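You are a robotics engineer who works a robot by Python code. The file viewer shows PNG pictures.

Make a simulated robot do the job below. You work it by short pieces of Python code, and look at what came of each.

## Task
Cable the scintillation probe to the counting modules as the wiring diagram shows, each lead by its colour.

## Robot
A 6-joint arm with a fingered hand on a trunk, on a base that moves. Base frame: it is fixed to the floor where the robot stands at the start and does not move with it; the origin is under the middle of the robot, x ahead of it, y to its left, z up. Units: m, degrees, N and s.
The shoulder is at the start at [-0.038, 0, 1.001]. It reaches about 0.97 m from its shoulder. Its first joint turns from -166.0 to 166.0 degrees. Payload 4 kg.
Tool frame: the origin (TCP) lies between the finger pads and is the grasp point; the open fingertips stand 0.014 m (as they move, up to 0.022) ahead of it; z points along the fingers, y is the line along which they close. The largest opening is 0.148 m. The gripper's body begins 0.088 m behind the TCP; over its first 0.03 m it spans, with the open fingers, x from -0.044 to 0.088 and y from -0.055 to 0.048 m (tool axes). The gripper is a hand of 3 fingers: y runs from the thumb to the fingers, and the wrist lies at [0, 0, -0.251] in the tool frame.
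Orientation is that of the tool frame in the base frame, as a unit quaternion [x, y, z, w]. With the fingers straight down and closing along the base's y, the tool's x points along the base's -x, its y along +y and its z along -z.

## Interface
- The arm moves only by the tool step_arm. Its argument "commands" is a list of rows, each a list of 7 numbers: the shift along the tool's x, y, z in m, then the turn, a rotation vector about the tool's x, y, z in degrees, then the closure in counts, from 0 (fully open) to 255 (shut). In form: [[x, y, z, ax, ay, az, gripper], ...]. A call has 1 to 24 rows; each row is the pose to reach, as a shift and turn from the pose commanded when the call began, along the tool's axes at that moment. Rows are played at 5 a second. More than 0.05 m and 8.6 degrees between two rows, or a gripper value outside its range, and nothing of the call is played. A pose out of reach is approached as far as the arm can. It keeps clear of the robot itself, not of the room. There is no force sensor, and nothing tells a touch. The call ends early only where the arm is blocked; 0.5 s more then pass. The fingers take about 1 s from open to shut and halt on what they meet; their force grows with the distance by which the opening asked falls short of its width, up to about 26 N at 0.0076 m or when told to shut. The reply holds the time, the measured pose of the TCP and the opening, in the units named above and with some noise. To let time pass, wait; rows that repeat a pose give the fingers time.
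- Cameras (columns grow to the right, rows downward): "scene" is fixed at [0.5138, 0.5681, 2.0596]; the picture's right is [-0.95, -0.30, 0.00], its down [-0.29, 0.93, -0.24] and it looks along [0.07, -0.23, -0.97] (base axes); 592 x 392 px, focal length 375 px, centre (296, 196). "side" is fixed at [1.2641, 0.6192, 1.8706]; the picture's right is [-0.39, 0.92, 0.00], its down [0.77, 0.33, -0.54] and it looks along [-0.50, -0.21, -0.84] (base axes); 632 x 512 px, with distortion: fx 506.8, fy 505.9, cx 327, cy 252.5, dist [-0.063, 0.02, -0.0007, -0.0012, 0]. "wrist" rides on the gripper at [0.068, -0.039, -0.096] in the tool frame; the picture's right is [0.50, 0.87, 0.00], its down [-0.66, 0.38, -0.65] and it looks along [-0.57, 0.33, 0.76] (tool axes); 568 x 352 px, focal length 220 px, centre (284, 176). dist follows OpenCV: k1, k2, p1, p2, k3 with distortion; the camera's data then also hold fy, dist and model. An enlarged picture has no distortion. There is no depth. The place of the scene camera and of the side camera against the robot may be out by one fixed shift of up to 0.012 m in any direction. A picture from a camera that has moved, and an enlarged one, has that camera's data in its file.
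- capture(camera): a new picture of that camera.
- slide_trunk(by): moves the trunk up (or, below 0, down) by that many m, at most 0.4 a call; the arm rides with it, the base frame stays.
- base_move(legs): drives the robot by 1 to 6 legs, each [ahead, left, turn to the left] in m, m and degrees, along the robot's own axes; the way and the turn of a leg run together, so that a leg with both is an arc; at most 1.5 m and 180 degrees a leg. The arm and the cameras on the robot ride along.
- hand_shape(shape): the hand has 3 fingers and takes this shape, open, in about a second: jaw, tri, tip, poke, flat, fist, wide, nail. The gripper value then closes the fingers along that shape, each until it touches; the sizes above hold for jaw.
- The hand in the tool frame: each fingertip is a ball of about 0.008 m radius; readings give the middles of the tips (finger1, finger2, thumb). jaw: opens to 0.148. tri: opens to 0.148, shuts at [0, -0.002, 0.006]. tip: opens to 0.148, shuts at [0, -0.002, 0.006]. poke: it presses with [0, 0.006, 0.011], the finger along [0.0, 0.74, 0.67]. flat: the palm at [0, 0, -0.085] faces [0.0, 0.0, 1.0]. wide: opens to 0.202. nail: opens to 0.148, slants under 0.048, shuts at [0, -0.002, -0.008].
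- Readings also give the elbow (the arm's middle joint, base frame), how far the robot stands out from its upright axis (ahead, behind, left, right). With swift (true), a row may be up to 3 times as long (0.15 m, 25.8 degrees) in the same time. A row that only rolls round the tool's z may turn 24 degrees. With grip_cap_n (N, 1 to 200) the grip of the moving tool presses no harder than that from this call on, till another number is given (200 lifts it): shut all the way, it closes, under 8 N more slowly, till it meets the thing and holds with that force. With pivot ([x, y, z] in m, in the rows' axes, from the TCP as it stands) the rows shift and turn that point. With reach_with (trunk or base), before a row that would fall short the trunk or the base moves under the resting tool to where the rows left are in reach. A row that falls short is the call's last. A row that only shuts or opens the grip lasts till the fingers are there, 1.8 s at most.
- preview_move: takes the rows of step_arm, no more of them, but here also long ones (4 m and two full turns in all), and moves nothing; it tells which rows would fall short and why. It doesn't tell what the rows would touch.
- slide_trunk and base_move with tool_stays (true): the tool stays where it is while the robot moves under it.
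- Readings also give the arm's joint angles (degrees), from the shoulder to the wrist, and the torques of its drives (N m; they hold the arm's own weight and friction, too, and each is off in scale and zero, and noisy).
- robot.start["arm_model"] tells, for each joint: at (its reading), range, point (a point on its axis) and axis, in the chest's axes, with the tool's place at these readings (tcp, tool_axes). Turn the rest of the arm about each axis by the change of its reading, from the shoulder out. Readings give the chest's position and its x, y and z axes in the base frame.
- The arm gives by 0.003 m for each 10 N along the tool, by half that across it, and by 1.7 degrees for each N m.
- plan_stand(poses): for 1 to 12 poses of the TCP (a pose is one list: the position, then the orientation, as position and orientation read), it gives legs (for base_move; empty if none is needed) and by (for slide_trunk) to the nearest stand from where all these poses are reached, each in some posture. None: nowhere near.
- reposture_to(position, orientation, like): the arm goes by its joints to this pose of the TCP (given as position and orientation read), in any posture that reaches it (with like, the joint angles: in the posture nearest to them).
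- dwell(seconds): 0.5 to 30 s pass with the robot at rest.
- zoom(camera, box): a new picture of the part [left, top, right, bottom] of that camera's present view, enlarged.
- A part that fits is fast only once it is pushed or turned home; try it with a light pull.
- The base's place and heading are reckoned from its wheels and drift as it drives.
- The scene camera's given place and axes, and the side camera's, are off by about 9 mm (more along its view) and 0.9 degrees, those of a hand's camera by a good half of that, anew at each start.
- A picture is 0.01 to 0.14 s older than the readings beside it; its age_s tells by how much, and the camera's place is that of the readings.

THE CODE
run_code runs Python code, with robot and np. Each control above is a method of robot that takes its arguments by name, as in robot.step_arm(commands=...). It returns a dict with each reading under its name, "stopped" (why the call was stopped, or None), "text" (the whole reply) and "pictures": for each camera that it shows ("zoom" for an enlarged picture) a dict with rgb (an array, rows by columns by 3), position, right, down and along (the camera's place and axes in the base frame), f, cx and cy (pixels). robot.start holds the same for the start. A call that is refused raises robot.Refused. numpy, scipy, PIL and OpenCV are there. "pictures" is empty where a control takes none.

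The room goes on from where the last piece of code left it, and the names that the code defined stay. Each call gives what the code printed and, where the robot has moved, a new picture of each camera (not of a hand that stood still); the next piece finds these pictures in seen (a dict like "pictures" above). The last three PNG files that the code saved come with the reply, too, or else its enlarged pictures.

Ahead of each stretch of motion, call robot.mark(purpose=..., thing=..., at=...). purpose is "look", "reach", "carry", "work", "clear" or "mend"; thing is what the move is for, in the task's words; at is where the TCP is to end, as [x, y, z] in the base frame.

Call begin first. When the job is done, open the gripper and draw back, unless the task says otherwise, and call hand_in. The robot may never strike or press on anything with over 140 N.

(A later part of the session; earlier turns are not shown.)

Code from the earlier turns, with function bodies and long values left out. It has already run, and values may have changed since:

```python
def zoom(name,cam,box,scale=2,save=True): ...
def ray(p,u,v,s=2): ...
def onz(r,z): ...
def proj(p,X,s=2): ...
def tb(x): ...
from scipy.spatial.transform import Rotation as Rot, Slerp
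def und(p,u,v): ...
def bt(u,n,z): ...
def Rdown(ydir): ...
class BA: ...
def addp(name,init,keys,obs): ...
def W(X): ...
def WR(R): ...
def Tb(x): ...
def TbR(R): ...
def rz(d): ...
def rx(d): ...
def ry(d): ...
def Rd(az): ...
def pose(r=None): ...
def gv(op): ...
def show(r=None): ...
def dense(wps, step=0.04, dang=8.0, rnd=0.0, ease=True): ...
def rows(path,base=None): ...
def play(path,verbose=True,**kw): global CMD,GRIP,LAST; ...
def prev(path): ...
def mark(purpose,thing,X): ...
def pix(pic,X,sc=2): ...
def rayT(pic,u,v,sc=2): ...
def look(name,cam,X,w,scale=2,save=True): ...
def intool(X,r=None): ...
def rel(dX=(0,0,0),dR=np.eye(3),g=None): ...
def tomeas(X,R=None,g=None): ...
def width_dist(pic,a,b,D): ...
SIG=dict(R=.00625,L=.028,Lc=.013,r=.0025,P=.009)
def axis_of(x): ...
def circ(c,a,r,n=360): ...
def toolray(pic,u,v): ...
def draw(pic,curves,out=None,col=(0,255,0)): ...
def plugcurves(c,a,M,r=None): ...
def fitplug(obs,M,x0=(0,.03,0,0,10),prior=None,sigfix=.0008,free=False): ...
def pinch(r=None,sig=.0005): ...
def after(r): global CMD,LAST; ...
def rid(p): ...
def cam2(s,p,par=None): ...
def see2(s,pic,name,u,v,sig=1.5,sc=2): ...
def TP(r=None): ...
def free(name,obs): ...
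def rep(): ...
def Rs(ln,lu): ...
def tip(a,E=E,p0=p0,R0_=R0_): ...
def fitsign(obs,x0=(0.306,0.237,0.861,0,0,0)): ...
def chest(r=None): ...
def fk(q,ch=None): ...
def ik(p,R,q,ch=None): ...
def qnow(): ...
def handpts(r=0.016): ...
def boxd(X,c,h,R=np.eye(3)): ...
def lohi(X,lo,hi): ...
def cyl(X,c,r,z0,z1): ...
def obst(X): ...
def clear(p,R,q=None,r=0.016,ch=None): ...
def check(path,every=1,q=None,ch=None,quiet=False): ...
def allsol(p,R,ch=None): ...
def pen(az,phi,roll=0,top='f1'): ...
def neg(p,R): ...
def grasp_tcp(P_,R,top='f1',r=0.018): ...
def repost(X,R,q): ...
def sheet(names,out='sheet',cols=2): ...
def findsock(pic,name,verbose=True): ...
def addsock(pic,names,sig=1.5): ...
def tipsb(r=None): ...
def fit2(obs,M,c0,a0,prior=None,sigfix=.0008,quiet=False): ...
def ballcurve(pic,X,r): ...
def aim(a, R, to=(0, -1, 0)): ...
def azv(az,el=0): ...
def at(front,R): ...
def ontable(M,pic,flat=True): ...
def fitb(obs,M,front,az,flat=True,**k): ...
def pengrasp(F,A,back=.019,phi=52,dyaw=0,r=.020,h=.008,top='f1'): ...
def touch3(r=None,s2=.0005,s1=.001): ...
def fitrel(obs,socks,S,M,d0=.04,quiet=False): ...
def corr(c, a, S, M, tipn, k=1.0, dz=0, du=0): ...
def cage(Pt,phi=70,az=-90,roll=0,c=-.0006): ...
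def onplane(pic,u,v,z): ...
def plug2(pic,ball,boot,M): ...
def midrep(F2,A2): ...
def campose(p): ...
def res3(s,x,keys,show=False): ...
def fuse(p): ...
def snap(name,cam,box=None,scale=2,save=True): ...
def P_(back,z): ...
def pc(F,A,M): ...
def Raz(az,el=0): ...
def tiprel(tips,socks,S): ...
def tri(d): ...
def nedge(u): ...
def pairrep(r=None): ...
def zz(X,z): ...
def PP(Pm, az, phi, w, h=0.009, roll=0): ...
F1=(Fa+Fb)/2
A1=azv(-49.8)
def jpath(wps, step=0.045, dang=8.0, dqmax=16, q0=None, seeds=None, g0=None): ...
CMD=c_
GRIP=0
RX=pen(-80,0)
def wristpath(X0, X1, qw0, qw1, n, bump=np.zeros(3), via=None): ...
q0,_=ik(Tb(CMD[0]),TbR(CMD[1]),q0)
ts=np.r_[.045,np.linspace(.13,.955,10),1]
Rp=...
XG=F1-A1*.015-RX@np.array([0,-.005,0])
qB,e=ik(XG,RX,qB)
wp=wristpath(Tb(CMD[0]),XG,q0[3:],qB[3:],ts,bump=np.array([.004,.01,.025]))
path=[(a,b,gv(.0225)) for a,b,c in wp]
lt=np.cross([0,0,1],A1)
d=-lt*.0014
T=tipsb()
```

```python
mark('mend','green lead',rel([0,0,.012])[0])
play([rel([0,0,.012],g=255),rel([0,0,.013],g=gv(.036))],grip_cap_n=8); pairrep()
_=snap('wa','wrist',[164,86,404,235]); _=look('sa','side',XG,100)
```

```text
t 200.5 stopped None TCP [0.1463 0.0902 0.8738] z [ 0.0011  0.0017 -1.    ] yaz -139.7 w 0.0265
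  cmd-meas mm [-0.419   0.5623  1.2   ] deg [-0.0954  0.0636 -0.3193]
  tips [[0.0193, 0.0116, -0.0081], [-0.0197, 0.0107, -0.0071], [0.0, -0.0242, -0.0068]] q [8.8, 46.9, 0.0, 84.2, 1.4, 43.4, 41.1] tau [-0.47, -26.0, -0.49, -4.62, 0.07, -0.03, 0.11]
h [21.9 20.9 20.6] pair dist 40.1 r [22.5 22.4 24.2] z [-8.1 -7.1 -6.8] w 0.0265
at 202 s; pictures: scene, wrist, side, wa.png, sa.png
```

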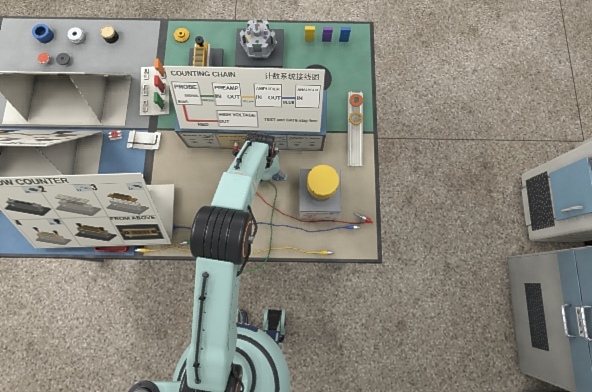

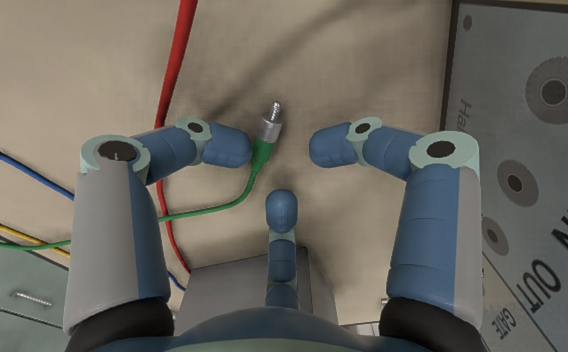

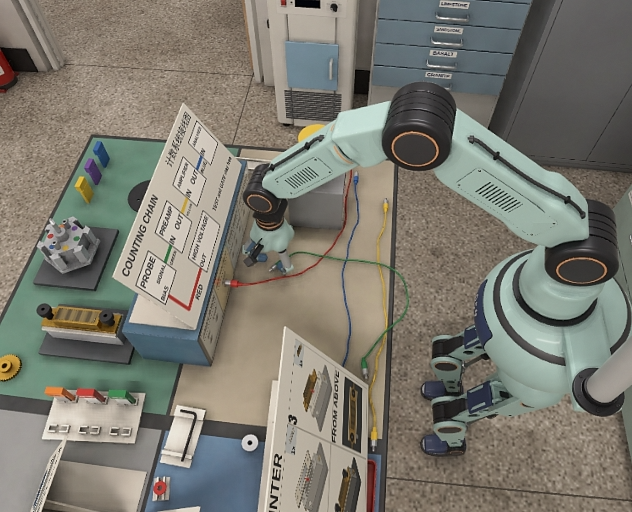

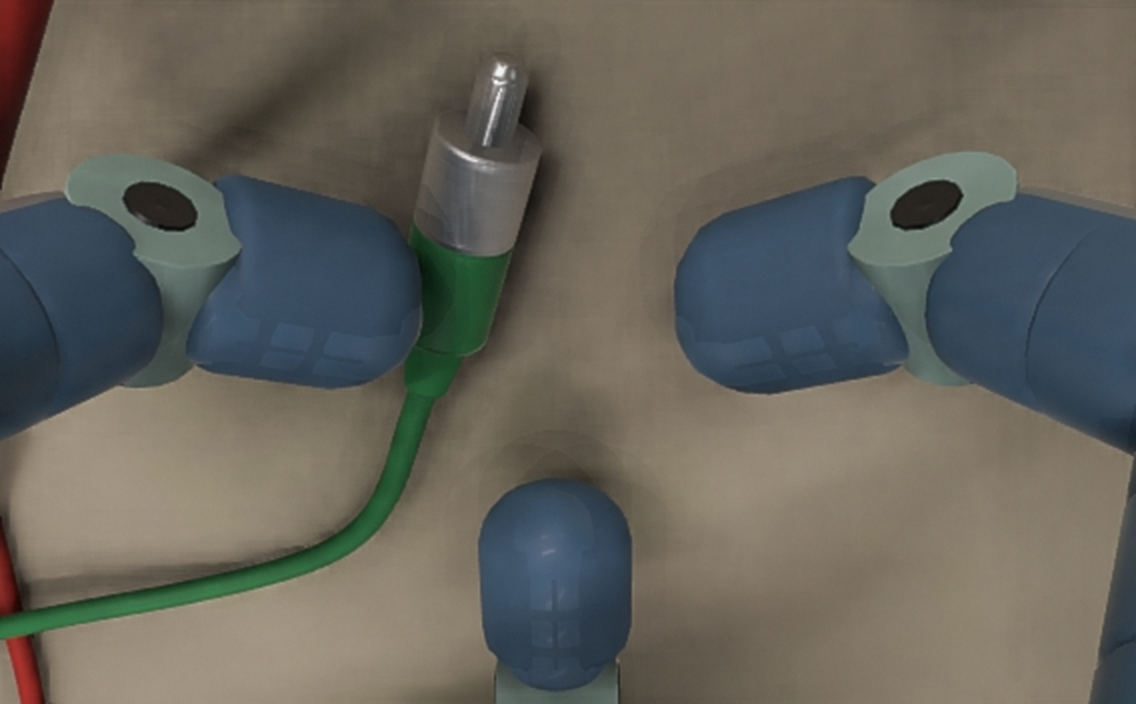

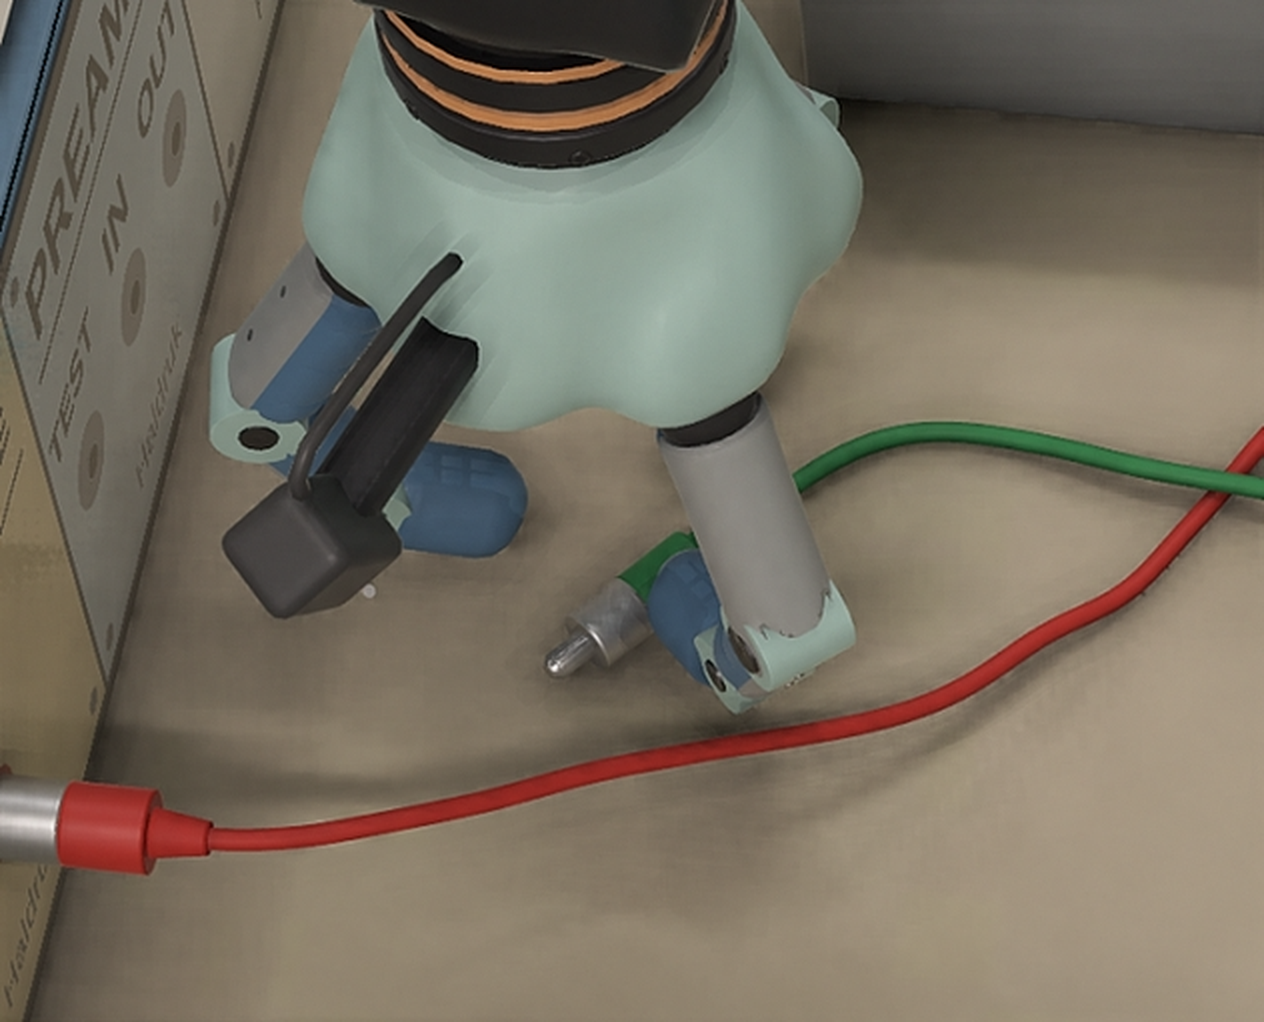

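```python
F1,A1=plug2('wa',(501,79),(424,385),SIG); print(onplane('sa',558,664,.86625),onplane('wa',501,79,.86625))
lt=np.cross([0,0,1],A1); p,Rm=TP()
tgt=F1-A1*.015-lt*.0035; d=tgt-p; d[2]=0; print(d)
az=np.degrees(np.arctan2(A1[1],A1[0])); dR=rz(np.clip(az+49.8,-8,8))
mark('mend','green lead',rel(d+[0,0,-.013])[0])
play([rel(d+[0,0,-.004],dR),rel(d+[0,0,-.010],dR),rel(d+[0,0,-.0135],dR)],grip_cap_n=5); pairrep()
T=tipsb(); print('along',((T-F1)@A1*1e3).round(1),'lat',((T-F1)@lt*1e3).round(1))
_=snap('wa','wrist',[164,86,404,235]); _=look('sa','side',XG,100)
```

```text
front [0.1738 0.0881 0.8662] az -36.4 len 43.5
[0.1757 0.0819 0.8662] [0.1788 0.0844 0.8662]
[0.0134 0.0037 0.    ]
t 202.6 stopped None TCP [0.1605 0.0934 0.8611] z [ 0.  0. -1.] yaz -131.9 w 0.0348
  cmd-meas mm [-1.2176  1.1988  0.4   ] deg [ 0.      0.     -0.1339]
  tips [[0.0221, 0.0128, -0.0082], [-0.0229, 0.0131, -0.0074], [-0.0005, -0.0258, -0.0078]] q [7.4, 47.6, 0.0, 85.3, 1.1, 41.4, 34.6] tau [-0.68, -25.63, -0.2, -4.54, 0.15, -0.02, 0.12]
h [9.3 8.5 8.9] pair dist 44.9 r [25.5 26.4 25.8] z [-8.2 -7.4 -7.8] w 0.0348
along [  6.9 -37.9 -11.9] lat [-18.5 -14.5  22.1]
at 203 s; pictures: scene, wrist, side, wa.png, sa.png
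```

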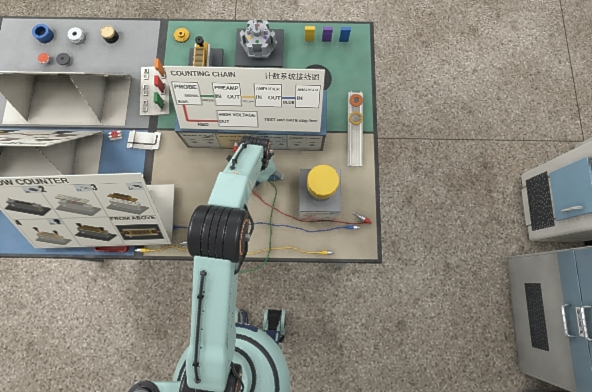

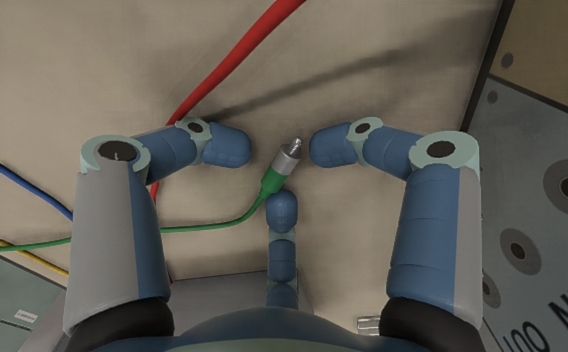

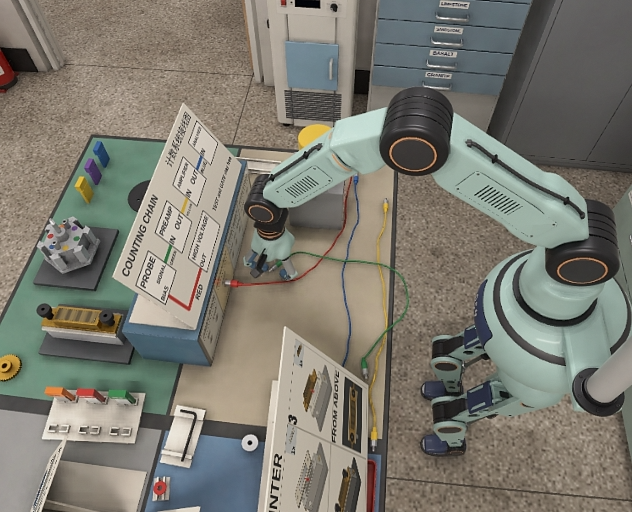

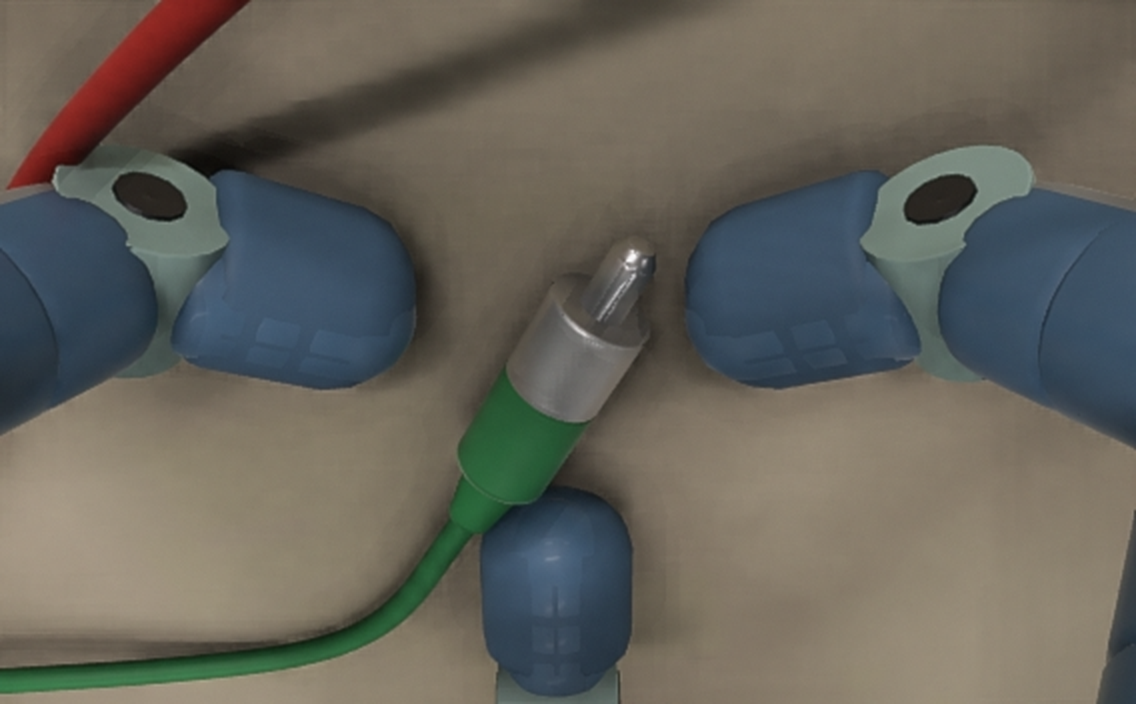

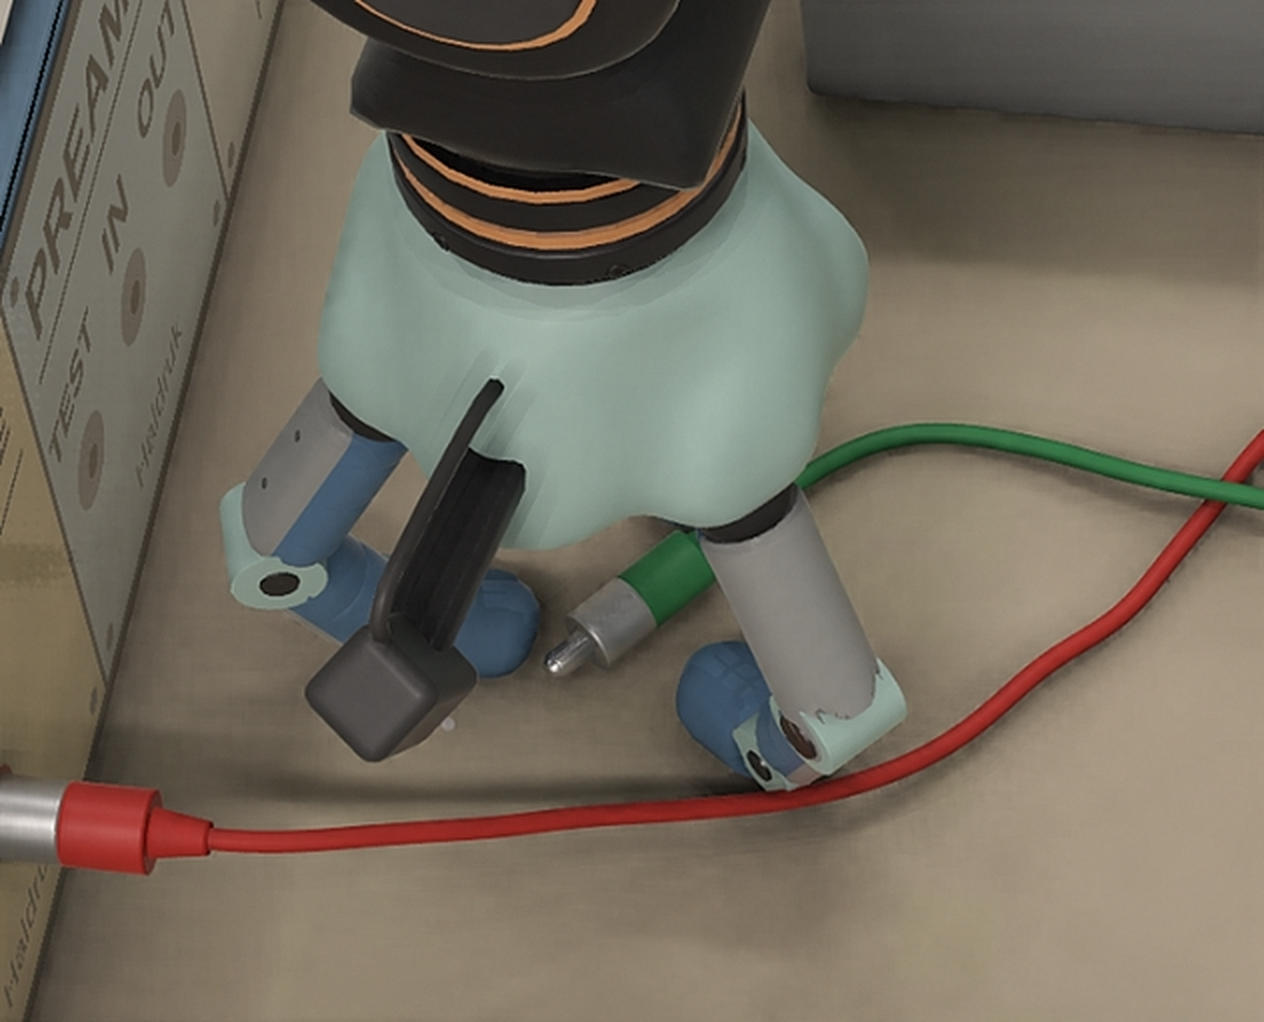

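```python
F2,A2=plug2('wa',(632,260),(469,522),SIG); print(onplane('sa',558,664,.86625),onplane('wa',632,260,.86625))
lt=np.cross([0,0,1],A2); T=tipsb(); print('along',((T-F2)@A2*1e3).round(1),'lat',((T-F2)@lt*1e3).round(1))
p,Rm=TP(); d=F2-A2*.0145-lt*.004-p; d[2]=0; print(d)
```

```text
front [0.1713 0.0854 0.8662] az -39.0 len 44.7
[0.1757 0.0819 0.8662] [0.1765 0.0811 0.8662]
along [  8.2 -36.7 -12.4] lat [-14.5 -12.5  25.2]
[-0.0032 -0.0018  0.    ]
at 203 s; pictures: none, as the robot has not moved
```

```python
mark('mend','green lead',rel(d+[0,0,-.002])[0])
play([rel(d),rel(d+[0,0,-.0022]),rel(d+[0,0,-.0022],g=255)],grip_cap_n=5); pairrep()
T=tipsb(); print('along',((T-F2)@A2*1e3).round(1),'lat',((T-F2)@lt*1e3).round(1))
_=snap('wa','wrist',[184,96,384,220]); _=look('sa','side',XG,100)
```

```text
t 204.0 stopped None TCP [0.1576 0.0913 0.8593] z [ 0.  0. -1.] yaz -131.9 w 0.0233
  cmd-meas mm [-1.4482  1.3991  0.    ] deg [ 0.      0.     -0.1339]
  tips [[0.0159, 0.0089, -0.008], [-0.0166, 0.0104, -0.0078], [-0.0004, -0.0189, -0.0076]] q [7.7, 48.1, 0.0, 84.7, 1.2, 41.6, 34.2] tau [-0.02, -23.99, -0.36, -4.29, 0.06, -0.07, 0.09]
h [7.3 7.1 6.9] pair dist 33.5 r [18.2 19.6 18.9] z [-8.  -7.8 -7.6] w 0.0233
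along [  1.  -31.5 -13.8] lat [-13.7 -13.5  14.9]
at 204 s; pictures: scene, wrist, side, wa.png, sa.png
```

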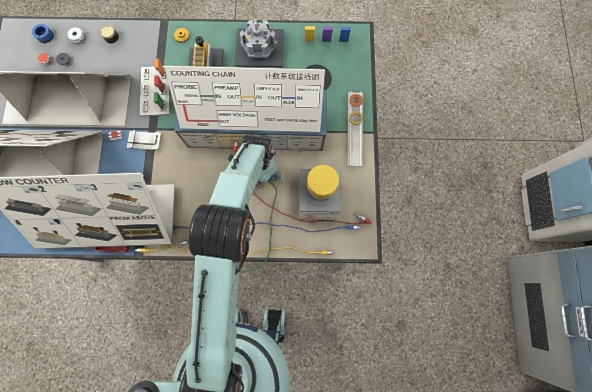

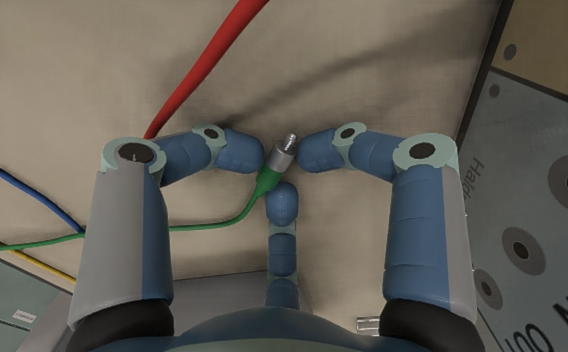

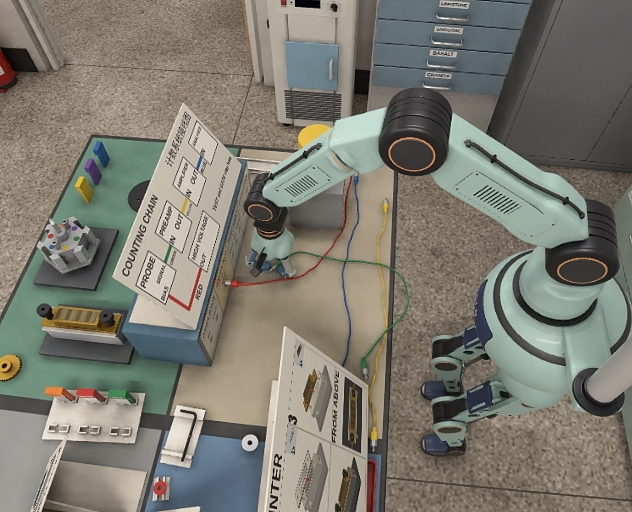

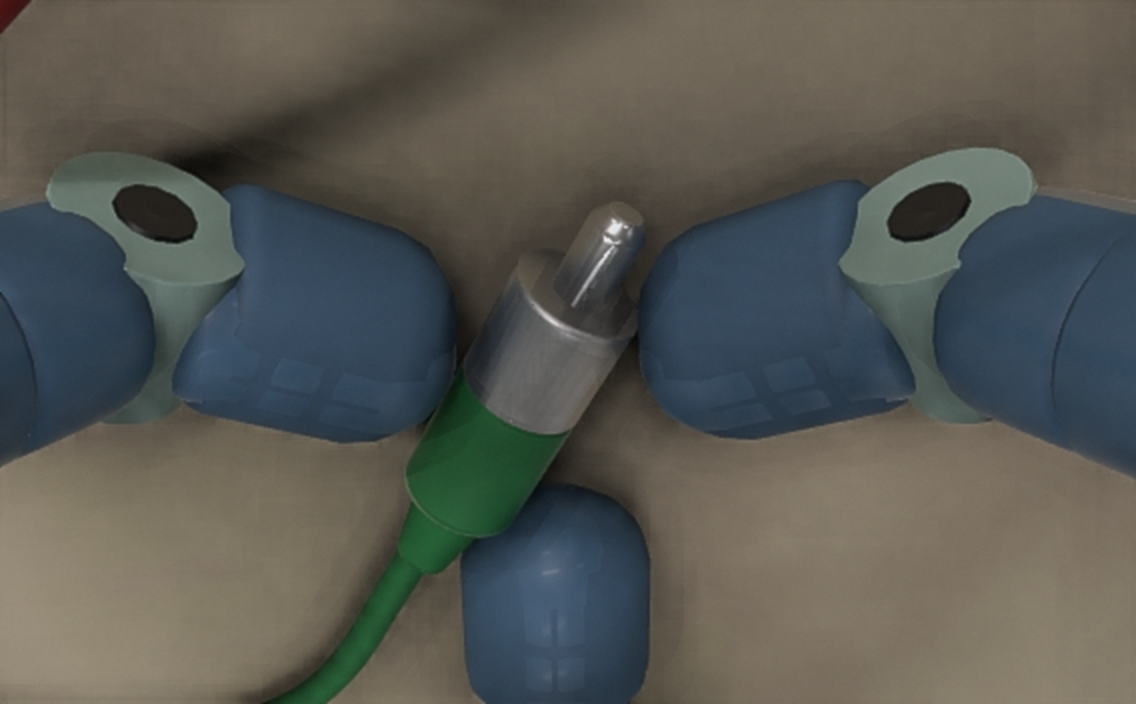

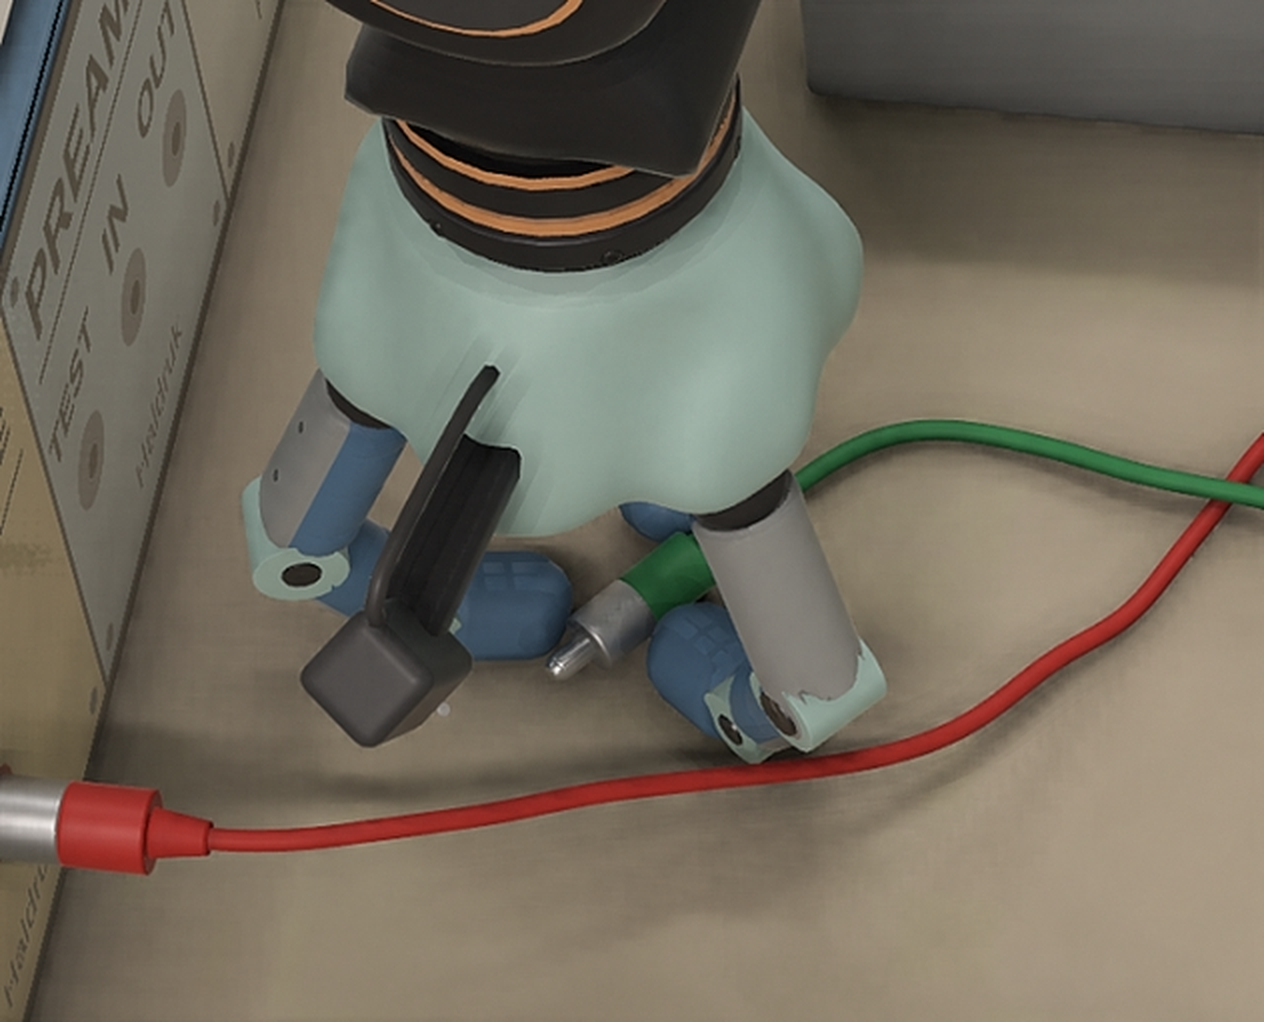

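```python
mark('carry','green lead',[-.15,.35,.862])
play([rel([0,0,.005]),rel([0,0,.013]),rel([0,0,.021]),rel([0,0,.029])]); pairrep()
_=snap('wa','wrist',[184,96,384,220]); _=look('sa','side',XG+[0,0,.01],100)
```

```text
t 205.4 stopped None TCP [0.1559 0.0905 0.8876] z [ 0.  0. -1.] yaz -131.9 w 0.0138
  cmd-meas mm [0.1808 2.2514 0.7   ] deg [ 0.      0.     -0.1339]
  tips [[0.0096, 0.0067, -0.0095], [-0.01, 0.0074, -0.0086], [0.0004, -0.0154, -0.0077]] q [7.8, 45.3, 0.0, 85.0, 1.1, 44.1, 34.3] tau [-0.4, -26.38, -0.4, -4.6, 0.16, 0.05, 0.06]
h [37.1 36.2 35.3] pair dist 25.1 r [11.7 12.4 15.4] z [-9.5 -8.6 -7.7] w 0.0138
at 205 s; pictures: scene, wrist, side, wa.png, sa.png
```

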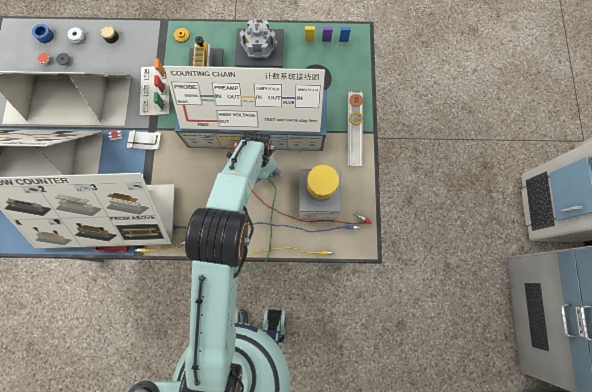

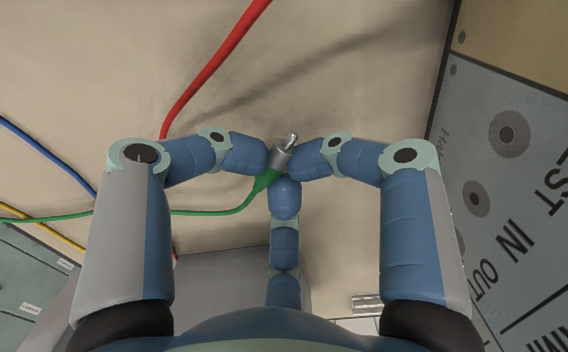

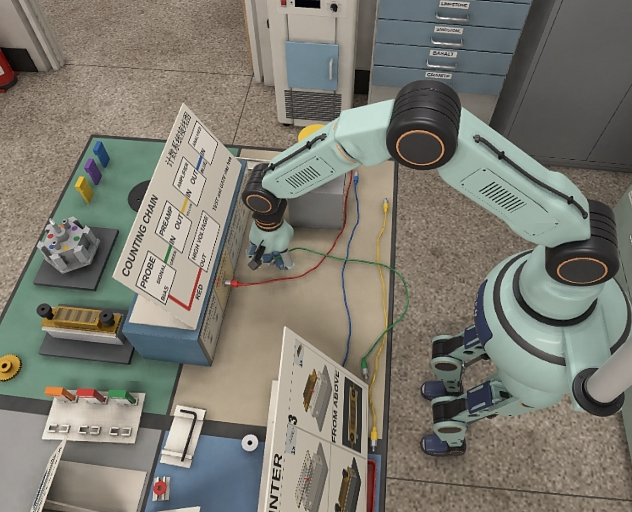

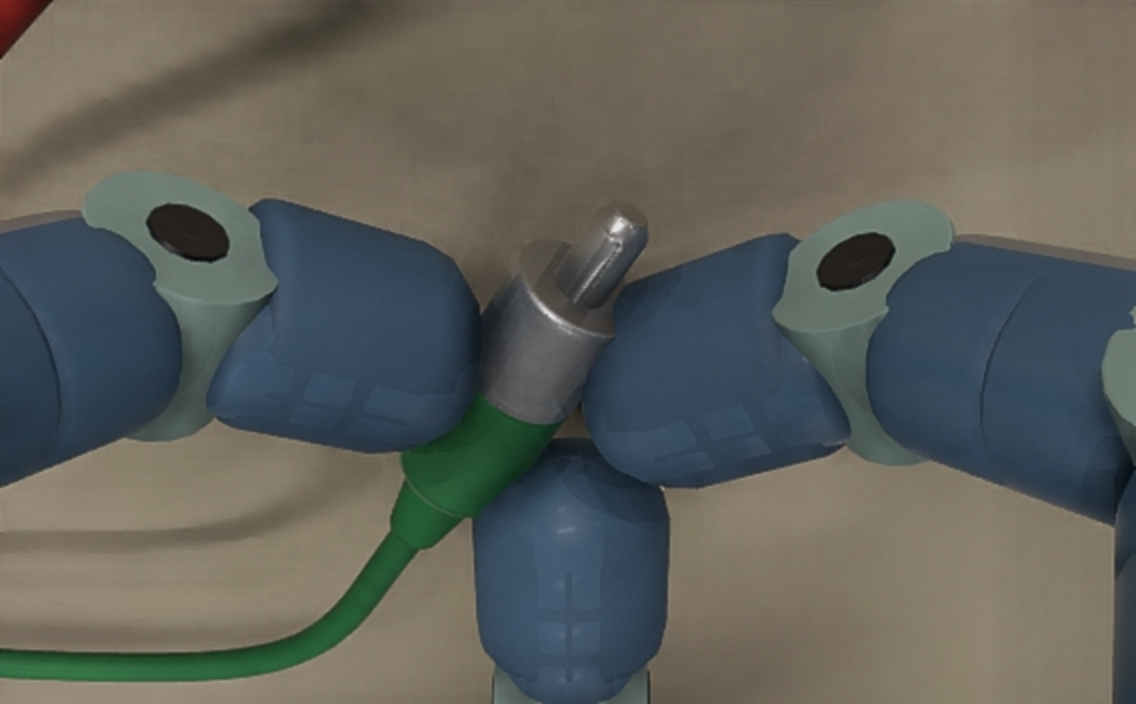

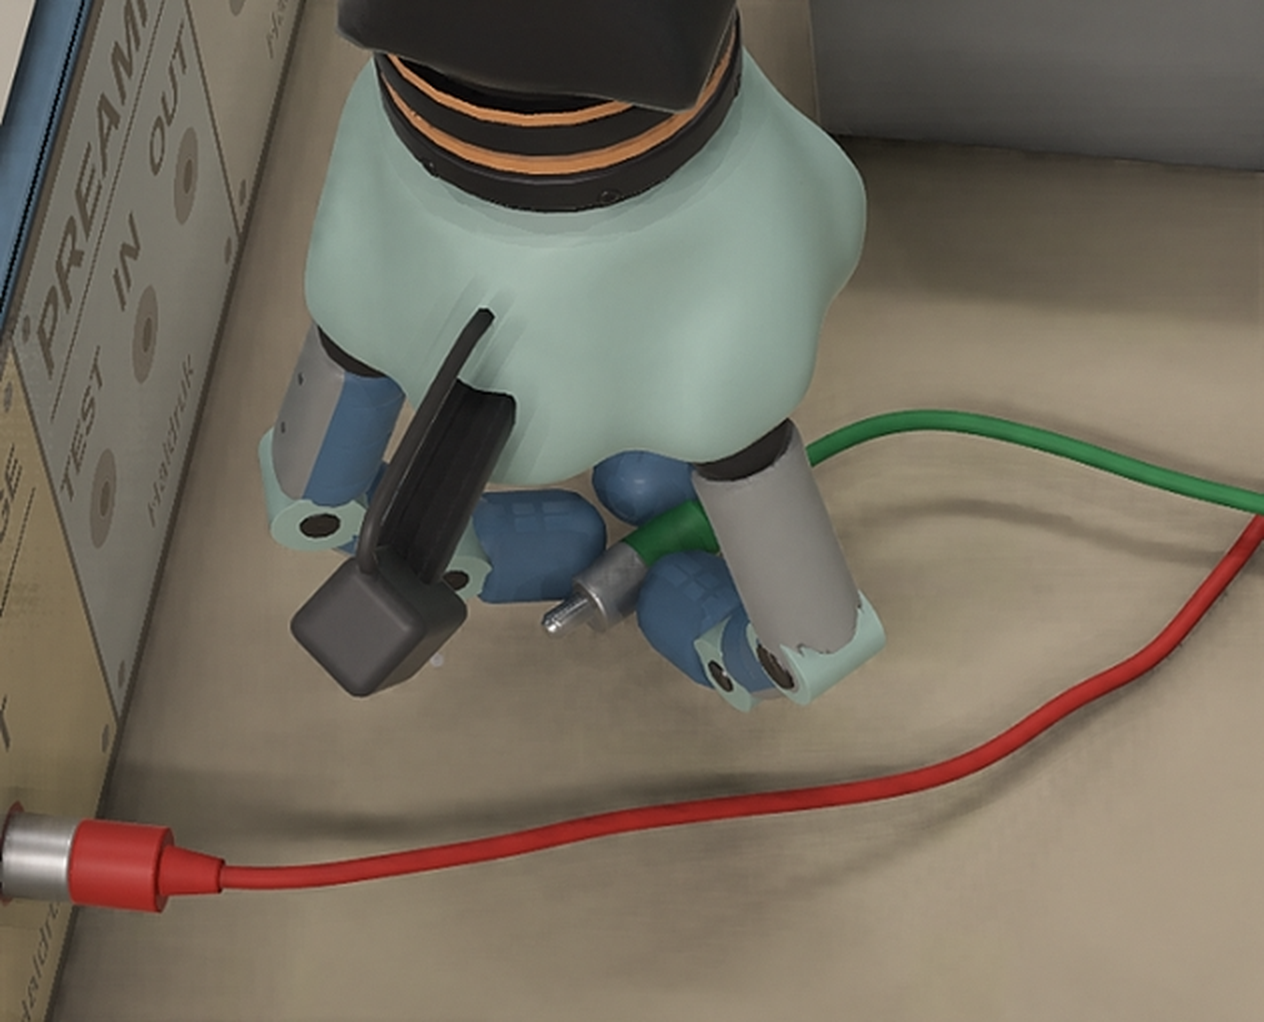

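```python
p,Rm=TP(); b_,_e=tri({'wa':(620,232),'sa':(553,622)}); print('ball',Rm.T@(b_-p)*1e3,_e)
o,dd=rayT('wa',413,533); ts_=np.linspace(.05,.2,3000); Pp=o+ts_[:,None]*dd; L_=np.linalg.norm(Pp-b_,axis=1); i=np.where(np.diff(np.sign(L_-.0437)))[0]; print([ (Rm.T@(Pp[k]-p)*1e3).round(1) for k in i])
def XR(az,th=0,rho=0):
    # hand across the plug: thumb on its left, tool x along it; th leans the hand back, rho lowers the fingers' side
    return rz(az)@rx(rho)@ry(-th)@rz(-az)@pen(az-30,0)
print(XR(180,60,0).round(2))
wps=[([.162,.125,.93],XR(-75),255),([.145,.225,.965],XR(-125),255),([.05,.33,.96],XR(-168),255),([-.08,.358,.915],XR(-180),255),([-.168,.368,.871],XR(-180),255)]
path=dense(wps,.04,8,rnd=1.0); q=check([(a,b,gv(.045)) for a,b,c in path],3)
for th,rho in[(0,0),(10,8),(15,12),(30,10),(60,5)]:
    R=XR(-180,th,rho); X=np.array([-.168,.3725,.8685])-R@[0,0,-.008]; q2,e=ik(X,R,q if th<15 else np.array([q[0],q[1],q[2],40,-20,110])); print(th,rho,q2.round(0),e)
```

```text
ball [20.7521 -4.662  -5.4047] [np.float64(0.1), np.float64(0.1)]
[array([ 17. , -18.6, -46.7]), array([-22.9,  -4.7,  -3.9])]
[[-0.5   0.   -0.87]
 [ 0.    1.    0.  ]
 [ 0.87 -0.   -0.5 ]]
0 [0.157 0.097 0.893] [ 8. 44. 87.  1. 44. 38.] dq 4 
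3 [0.161 0.12  0.923] [ 8. 38. 92.  1. 44. 62.] dq 8 
6 [0.156 0.161 0.943] [  9.  31. 102.   1.  41.  84.] dq 7 
9 [0.148 0.208 0.959] [ 11.  25. 111.   2.  39. 105.] dq 7 
12 [0.112 0.261 0.963] [ 17.  20. 120.   3.  35. 122.] dq 4 
15 [0.059 0.319 0.96 ] [ 27.  17. 127.   5.  32. 133.] dq 4 
18 [-0.046  0.351  0.927] [ 42.  25. 121.   8.  30. 130.] dq 5 
21 [-0.152  0.366  0.879] [ 52.  38. 108.   9.  31. 121.] dq 5 
22 [-0.168  0.368  0.871] [ 53.  40. 106.   9.  31. 120.] dq 3 
rows 23 max dq 8 {'table': (-4, 'tip', 22), 'bin': (33, 'f30', 0), 'diag': (54, 'palm', 0), 'probe': (18, 'f30', 12), 'sign': (217, 'cam', 0)}
0 0 [ 54.  41. 106.   9.  30. 119.] 1.6007852671220462e-08
10 8 [ 54.  37. 117.  27.  10. 103.] 3.10430608461449e-07
15 12 [ 54.  37. 122. -76.  -5. 206.] 8.257321192583851e-10
30 10 [ 46.  37. 128.  32. -20. 106.] 4.584426386126906e-08
60 5 [ 32.  50. 130.  53. -60. 102.] 3.868285765730392e-08
at 205 s; pictures: none, as the robot has not moved
```

```python
wps=[([.162,.125,.93],XR(-75),255),([.148,.225,.965],XR(-125),255),([.05,.333,.96],XR(-168),255),([-.08,.358,.915],XR(-180),255),([-.168,.369,.871],XR(-180),255)]
path=dense(wps,.035,8,rnd=1.0); print(len(path))
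mark('carry','green lead',[-.168,.3714,.8615])
play(path); pairrep()
_=snap('wa','wrist',[164,86,404,235]); _=look('sa','side',[.1,.36,.87],330); _=look('ca','scene',[-.15,.358,.87],90)
```

```text
24
t 210.9 stopped None TCP [-0.1683  0.3686  0.8675] z [ 0.004  -0.0006 -1.    ] yaz 90.3 w 0.0136
  cmd-meas mm [0.2778 0.3679 3.5   ] deg [ 0.0346  0.2266 -0.3384]
  tips [[0.0096, 0.0067, -0.0095], [-0.0093, 0.0084, -0.0089], [0.0004, -0.0154, -0.0077]] q [53.3, 40.5, 0.0, 105.5, 9.1, 31.1, 119.6] tau [1.44, -23.18, -0.22, -3.98, 0.19, -0.02, 0.04]
h [17.  16.4 15.2] pair dist 25.7 r [11.7 12.5 15.4] z [-9.5 -8.9 -7.7] w 0.0136
at 211 s; pictures: scene, wrist, side, wa.png, sa.png, ca.png
```

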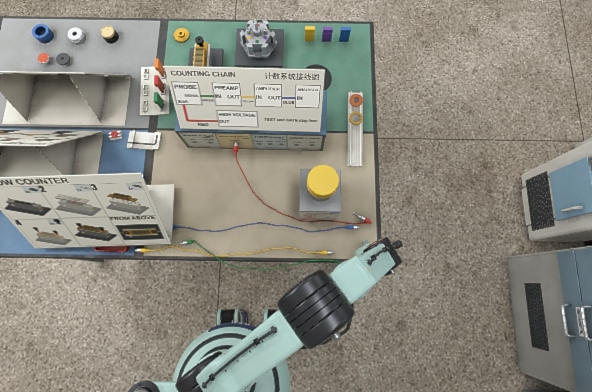

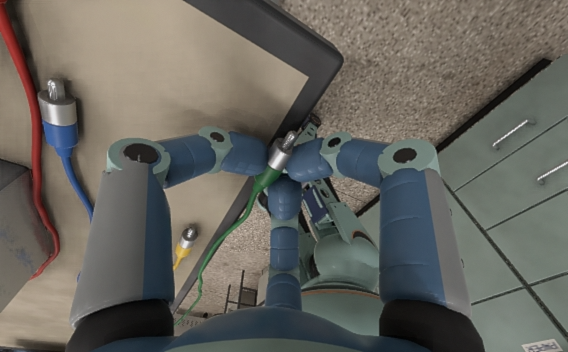

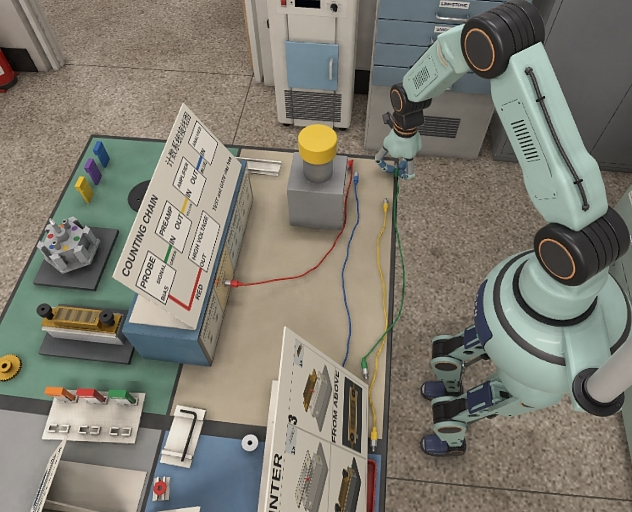

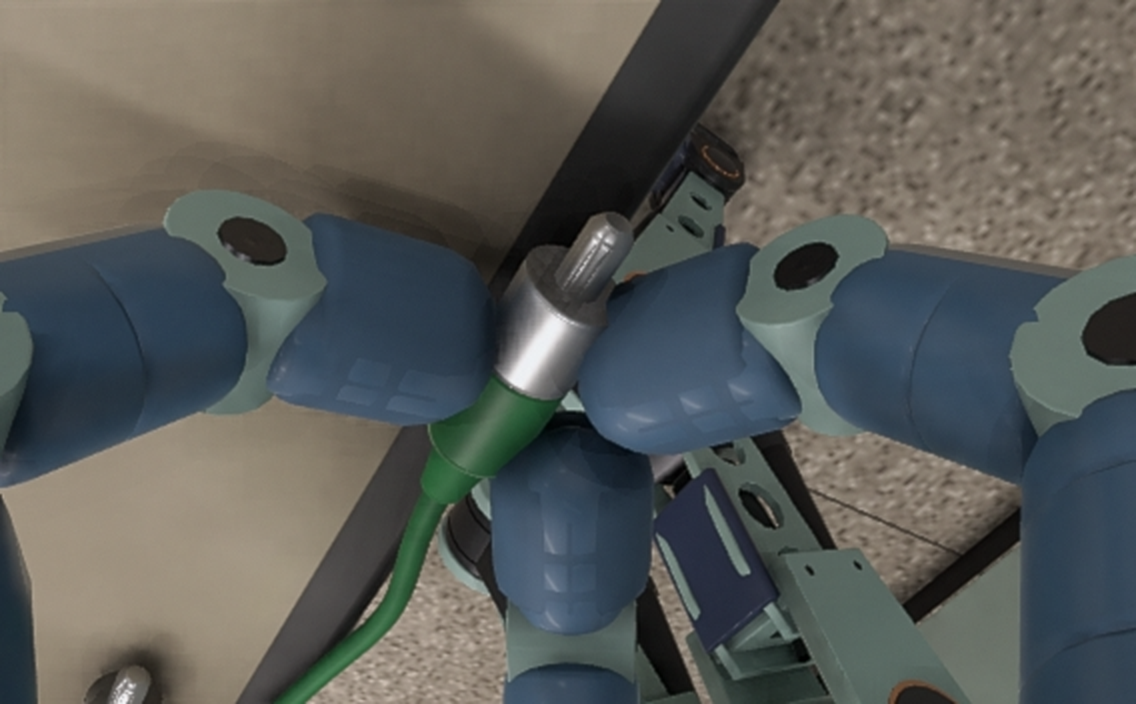

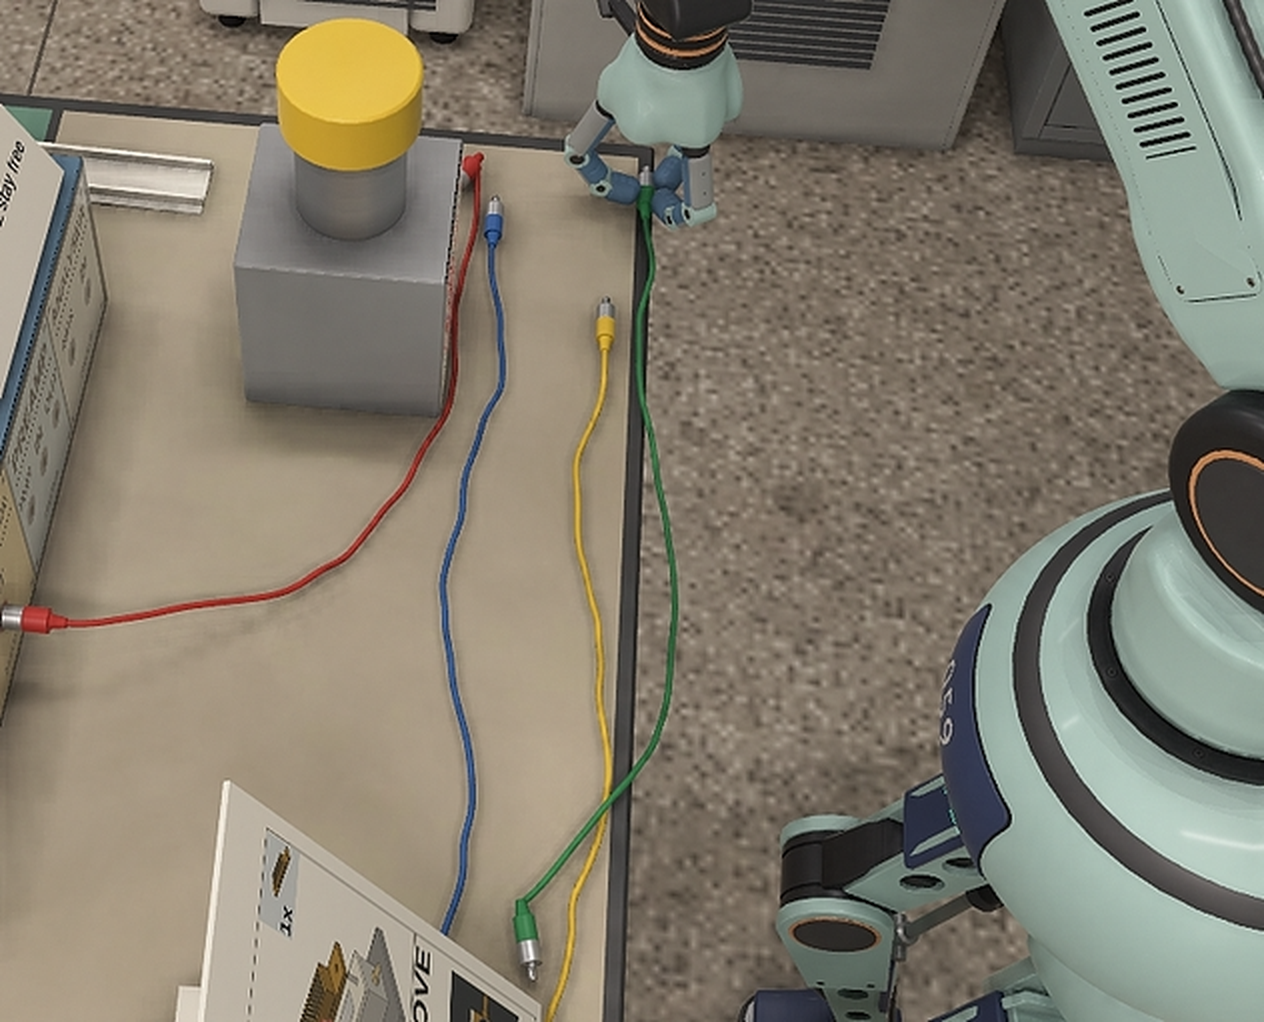

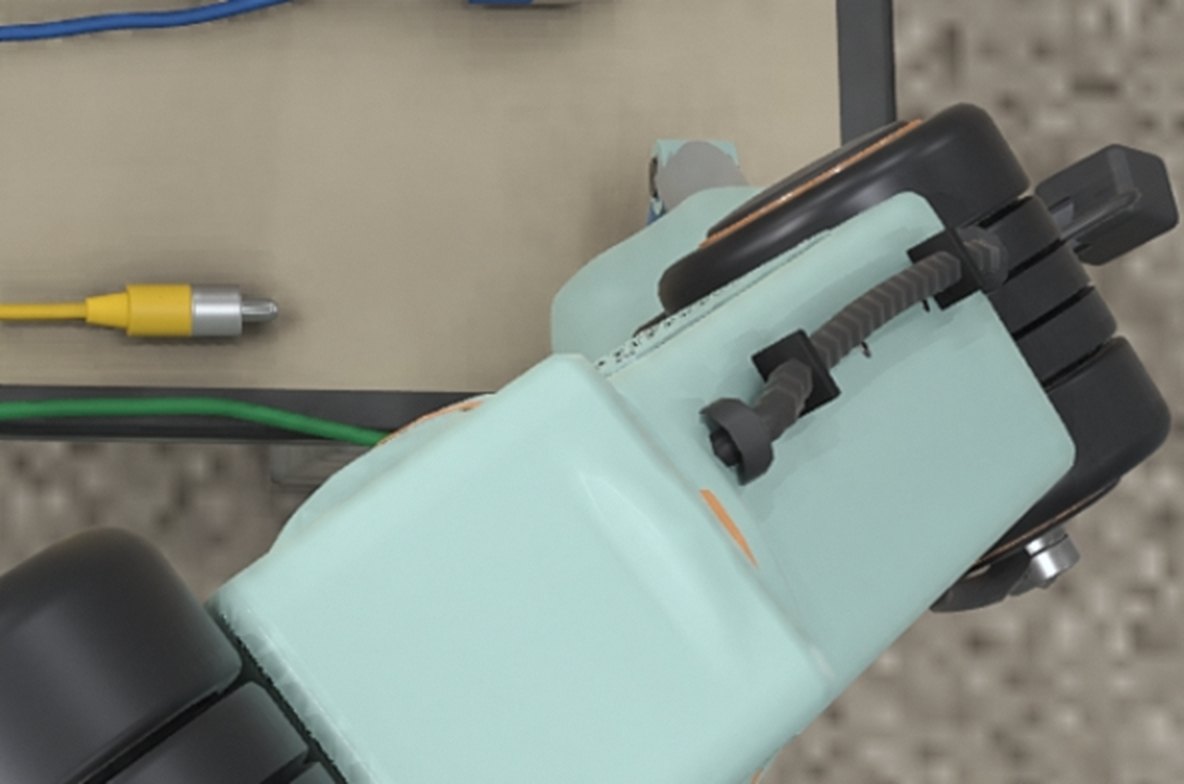

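```python
for uv in [(661,0),(540,205),(398,432),(238,702),(778,0),(680,150),(400,590)]: print(uv,onplane('wa',*uv,.86).round(4))
p,Rm=TP(); print('TCP',p.round(4))
for uv,h in [((608,238),.0054),((440,492),.0039)]: print(onplane('wa',*uv,p[2]+h).round(4))
```

```text
(661, 0) [-0.2084  0.358   0.86  ]
(540, 205) [-0.1817  0.3585  0.86  ]
(398, 432) [-0.1409  0.3582  0.86  ]
(238, 702) [-0.0671  0.3591  0.86  ]
(778, 0) [-0.2143  0.3684  0.86  ]
(680, 150) [-0.1956  0.3688  0.86  ]
(400, 590) [-0.11   0.372  0.86 ]
TCP [-0.1675  0.3686  0.8679]
[-0.1885  0.3632  0.8733]
[-0.1443  0.3643  0.8718]
at 211 s; pictures: none, as the robot has not moved
```

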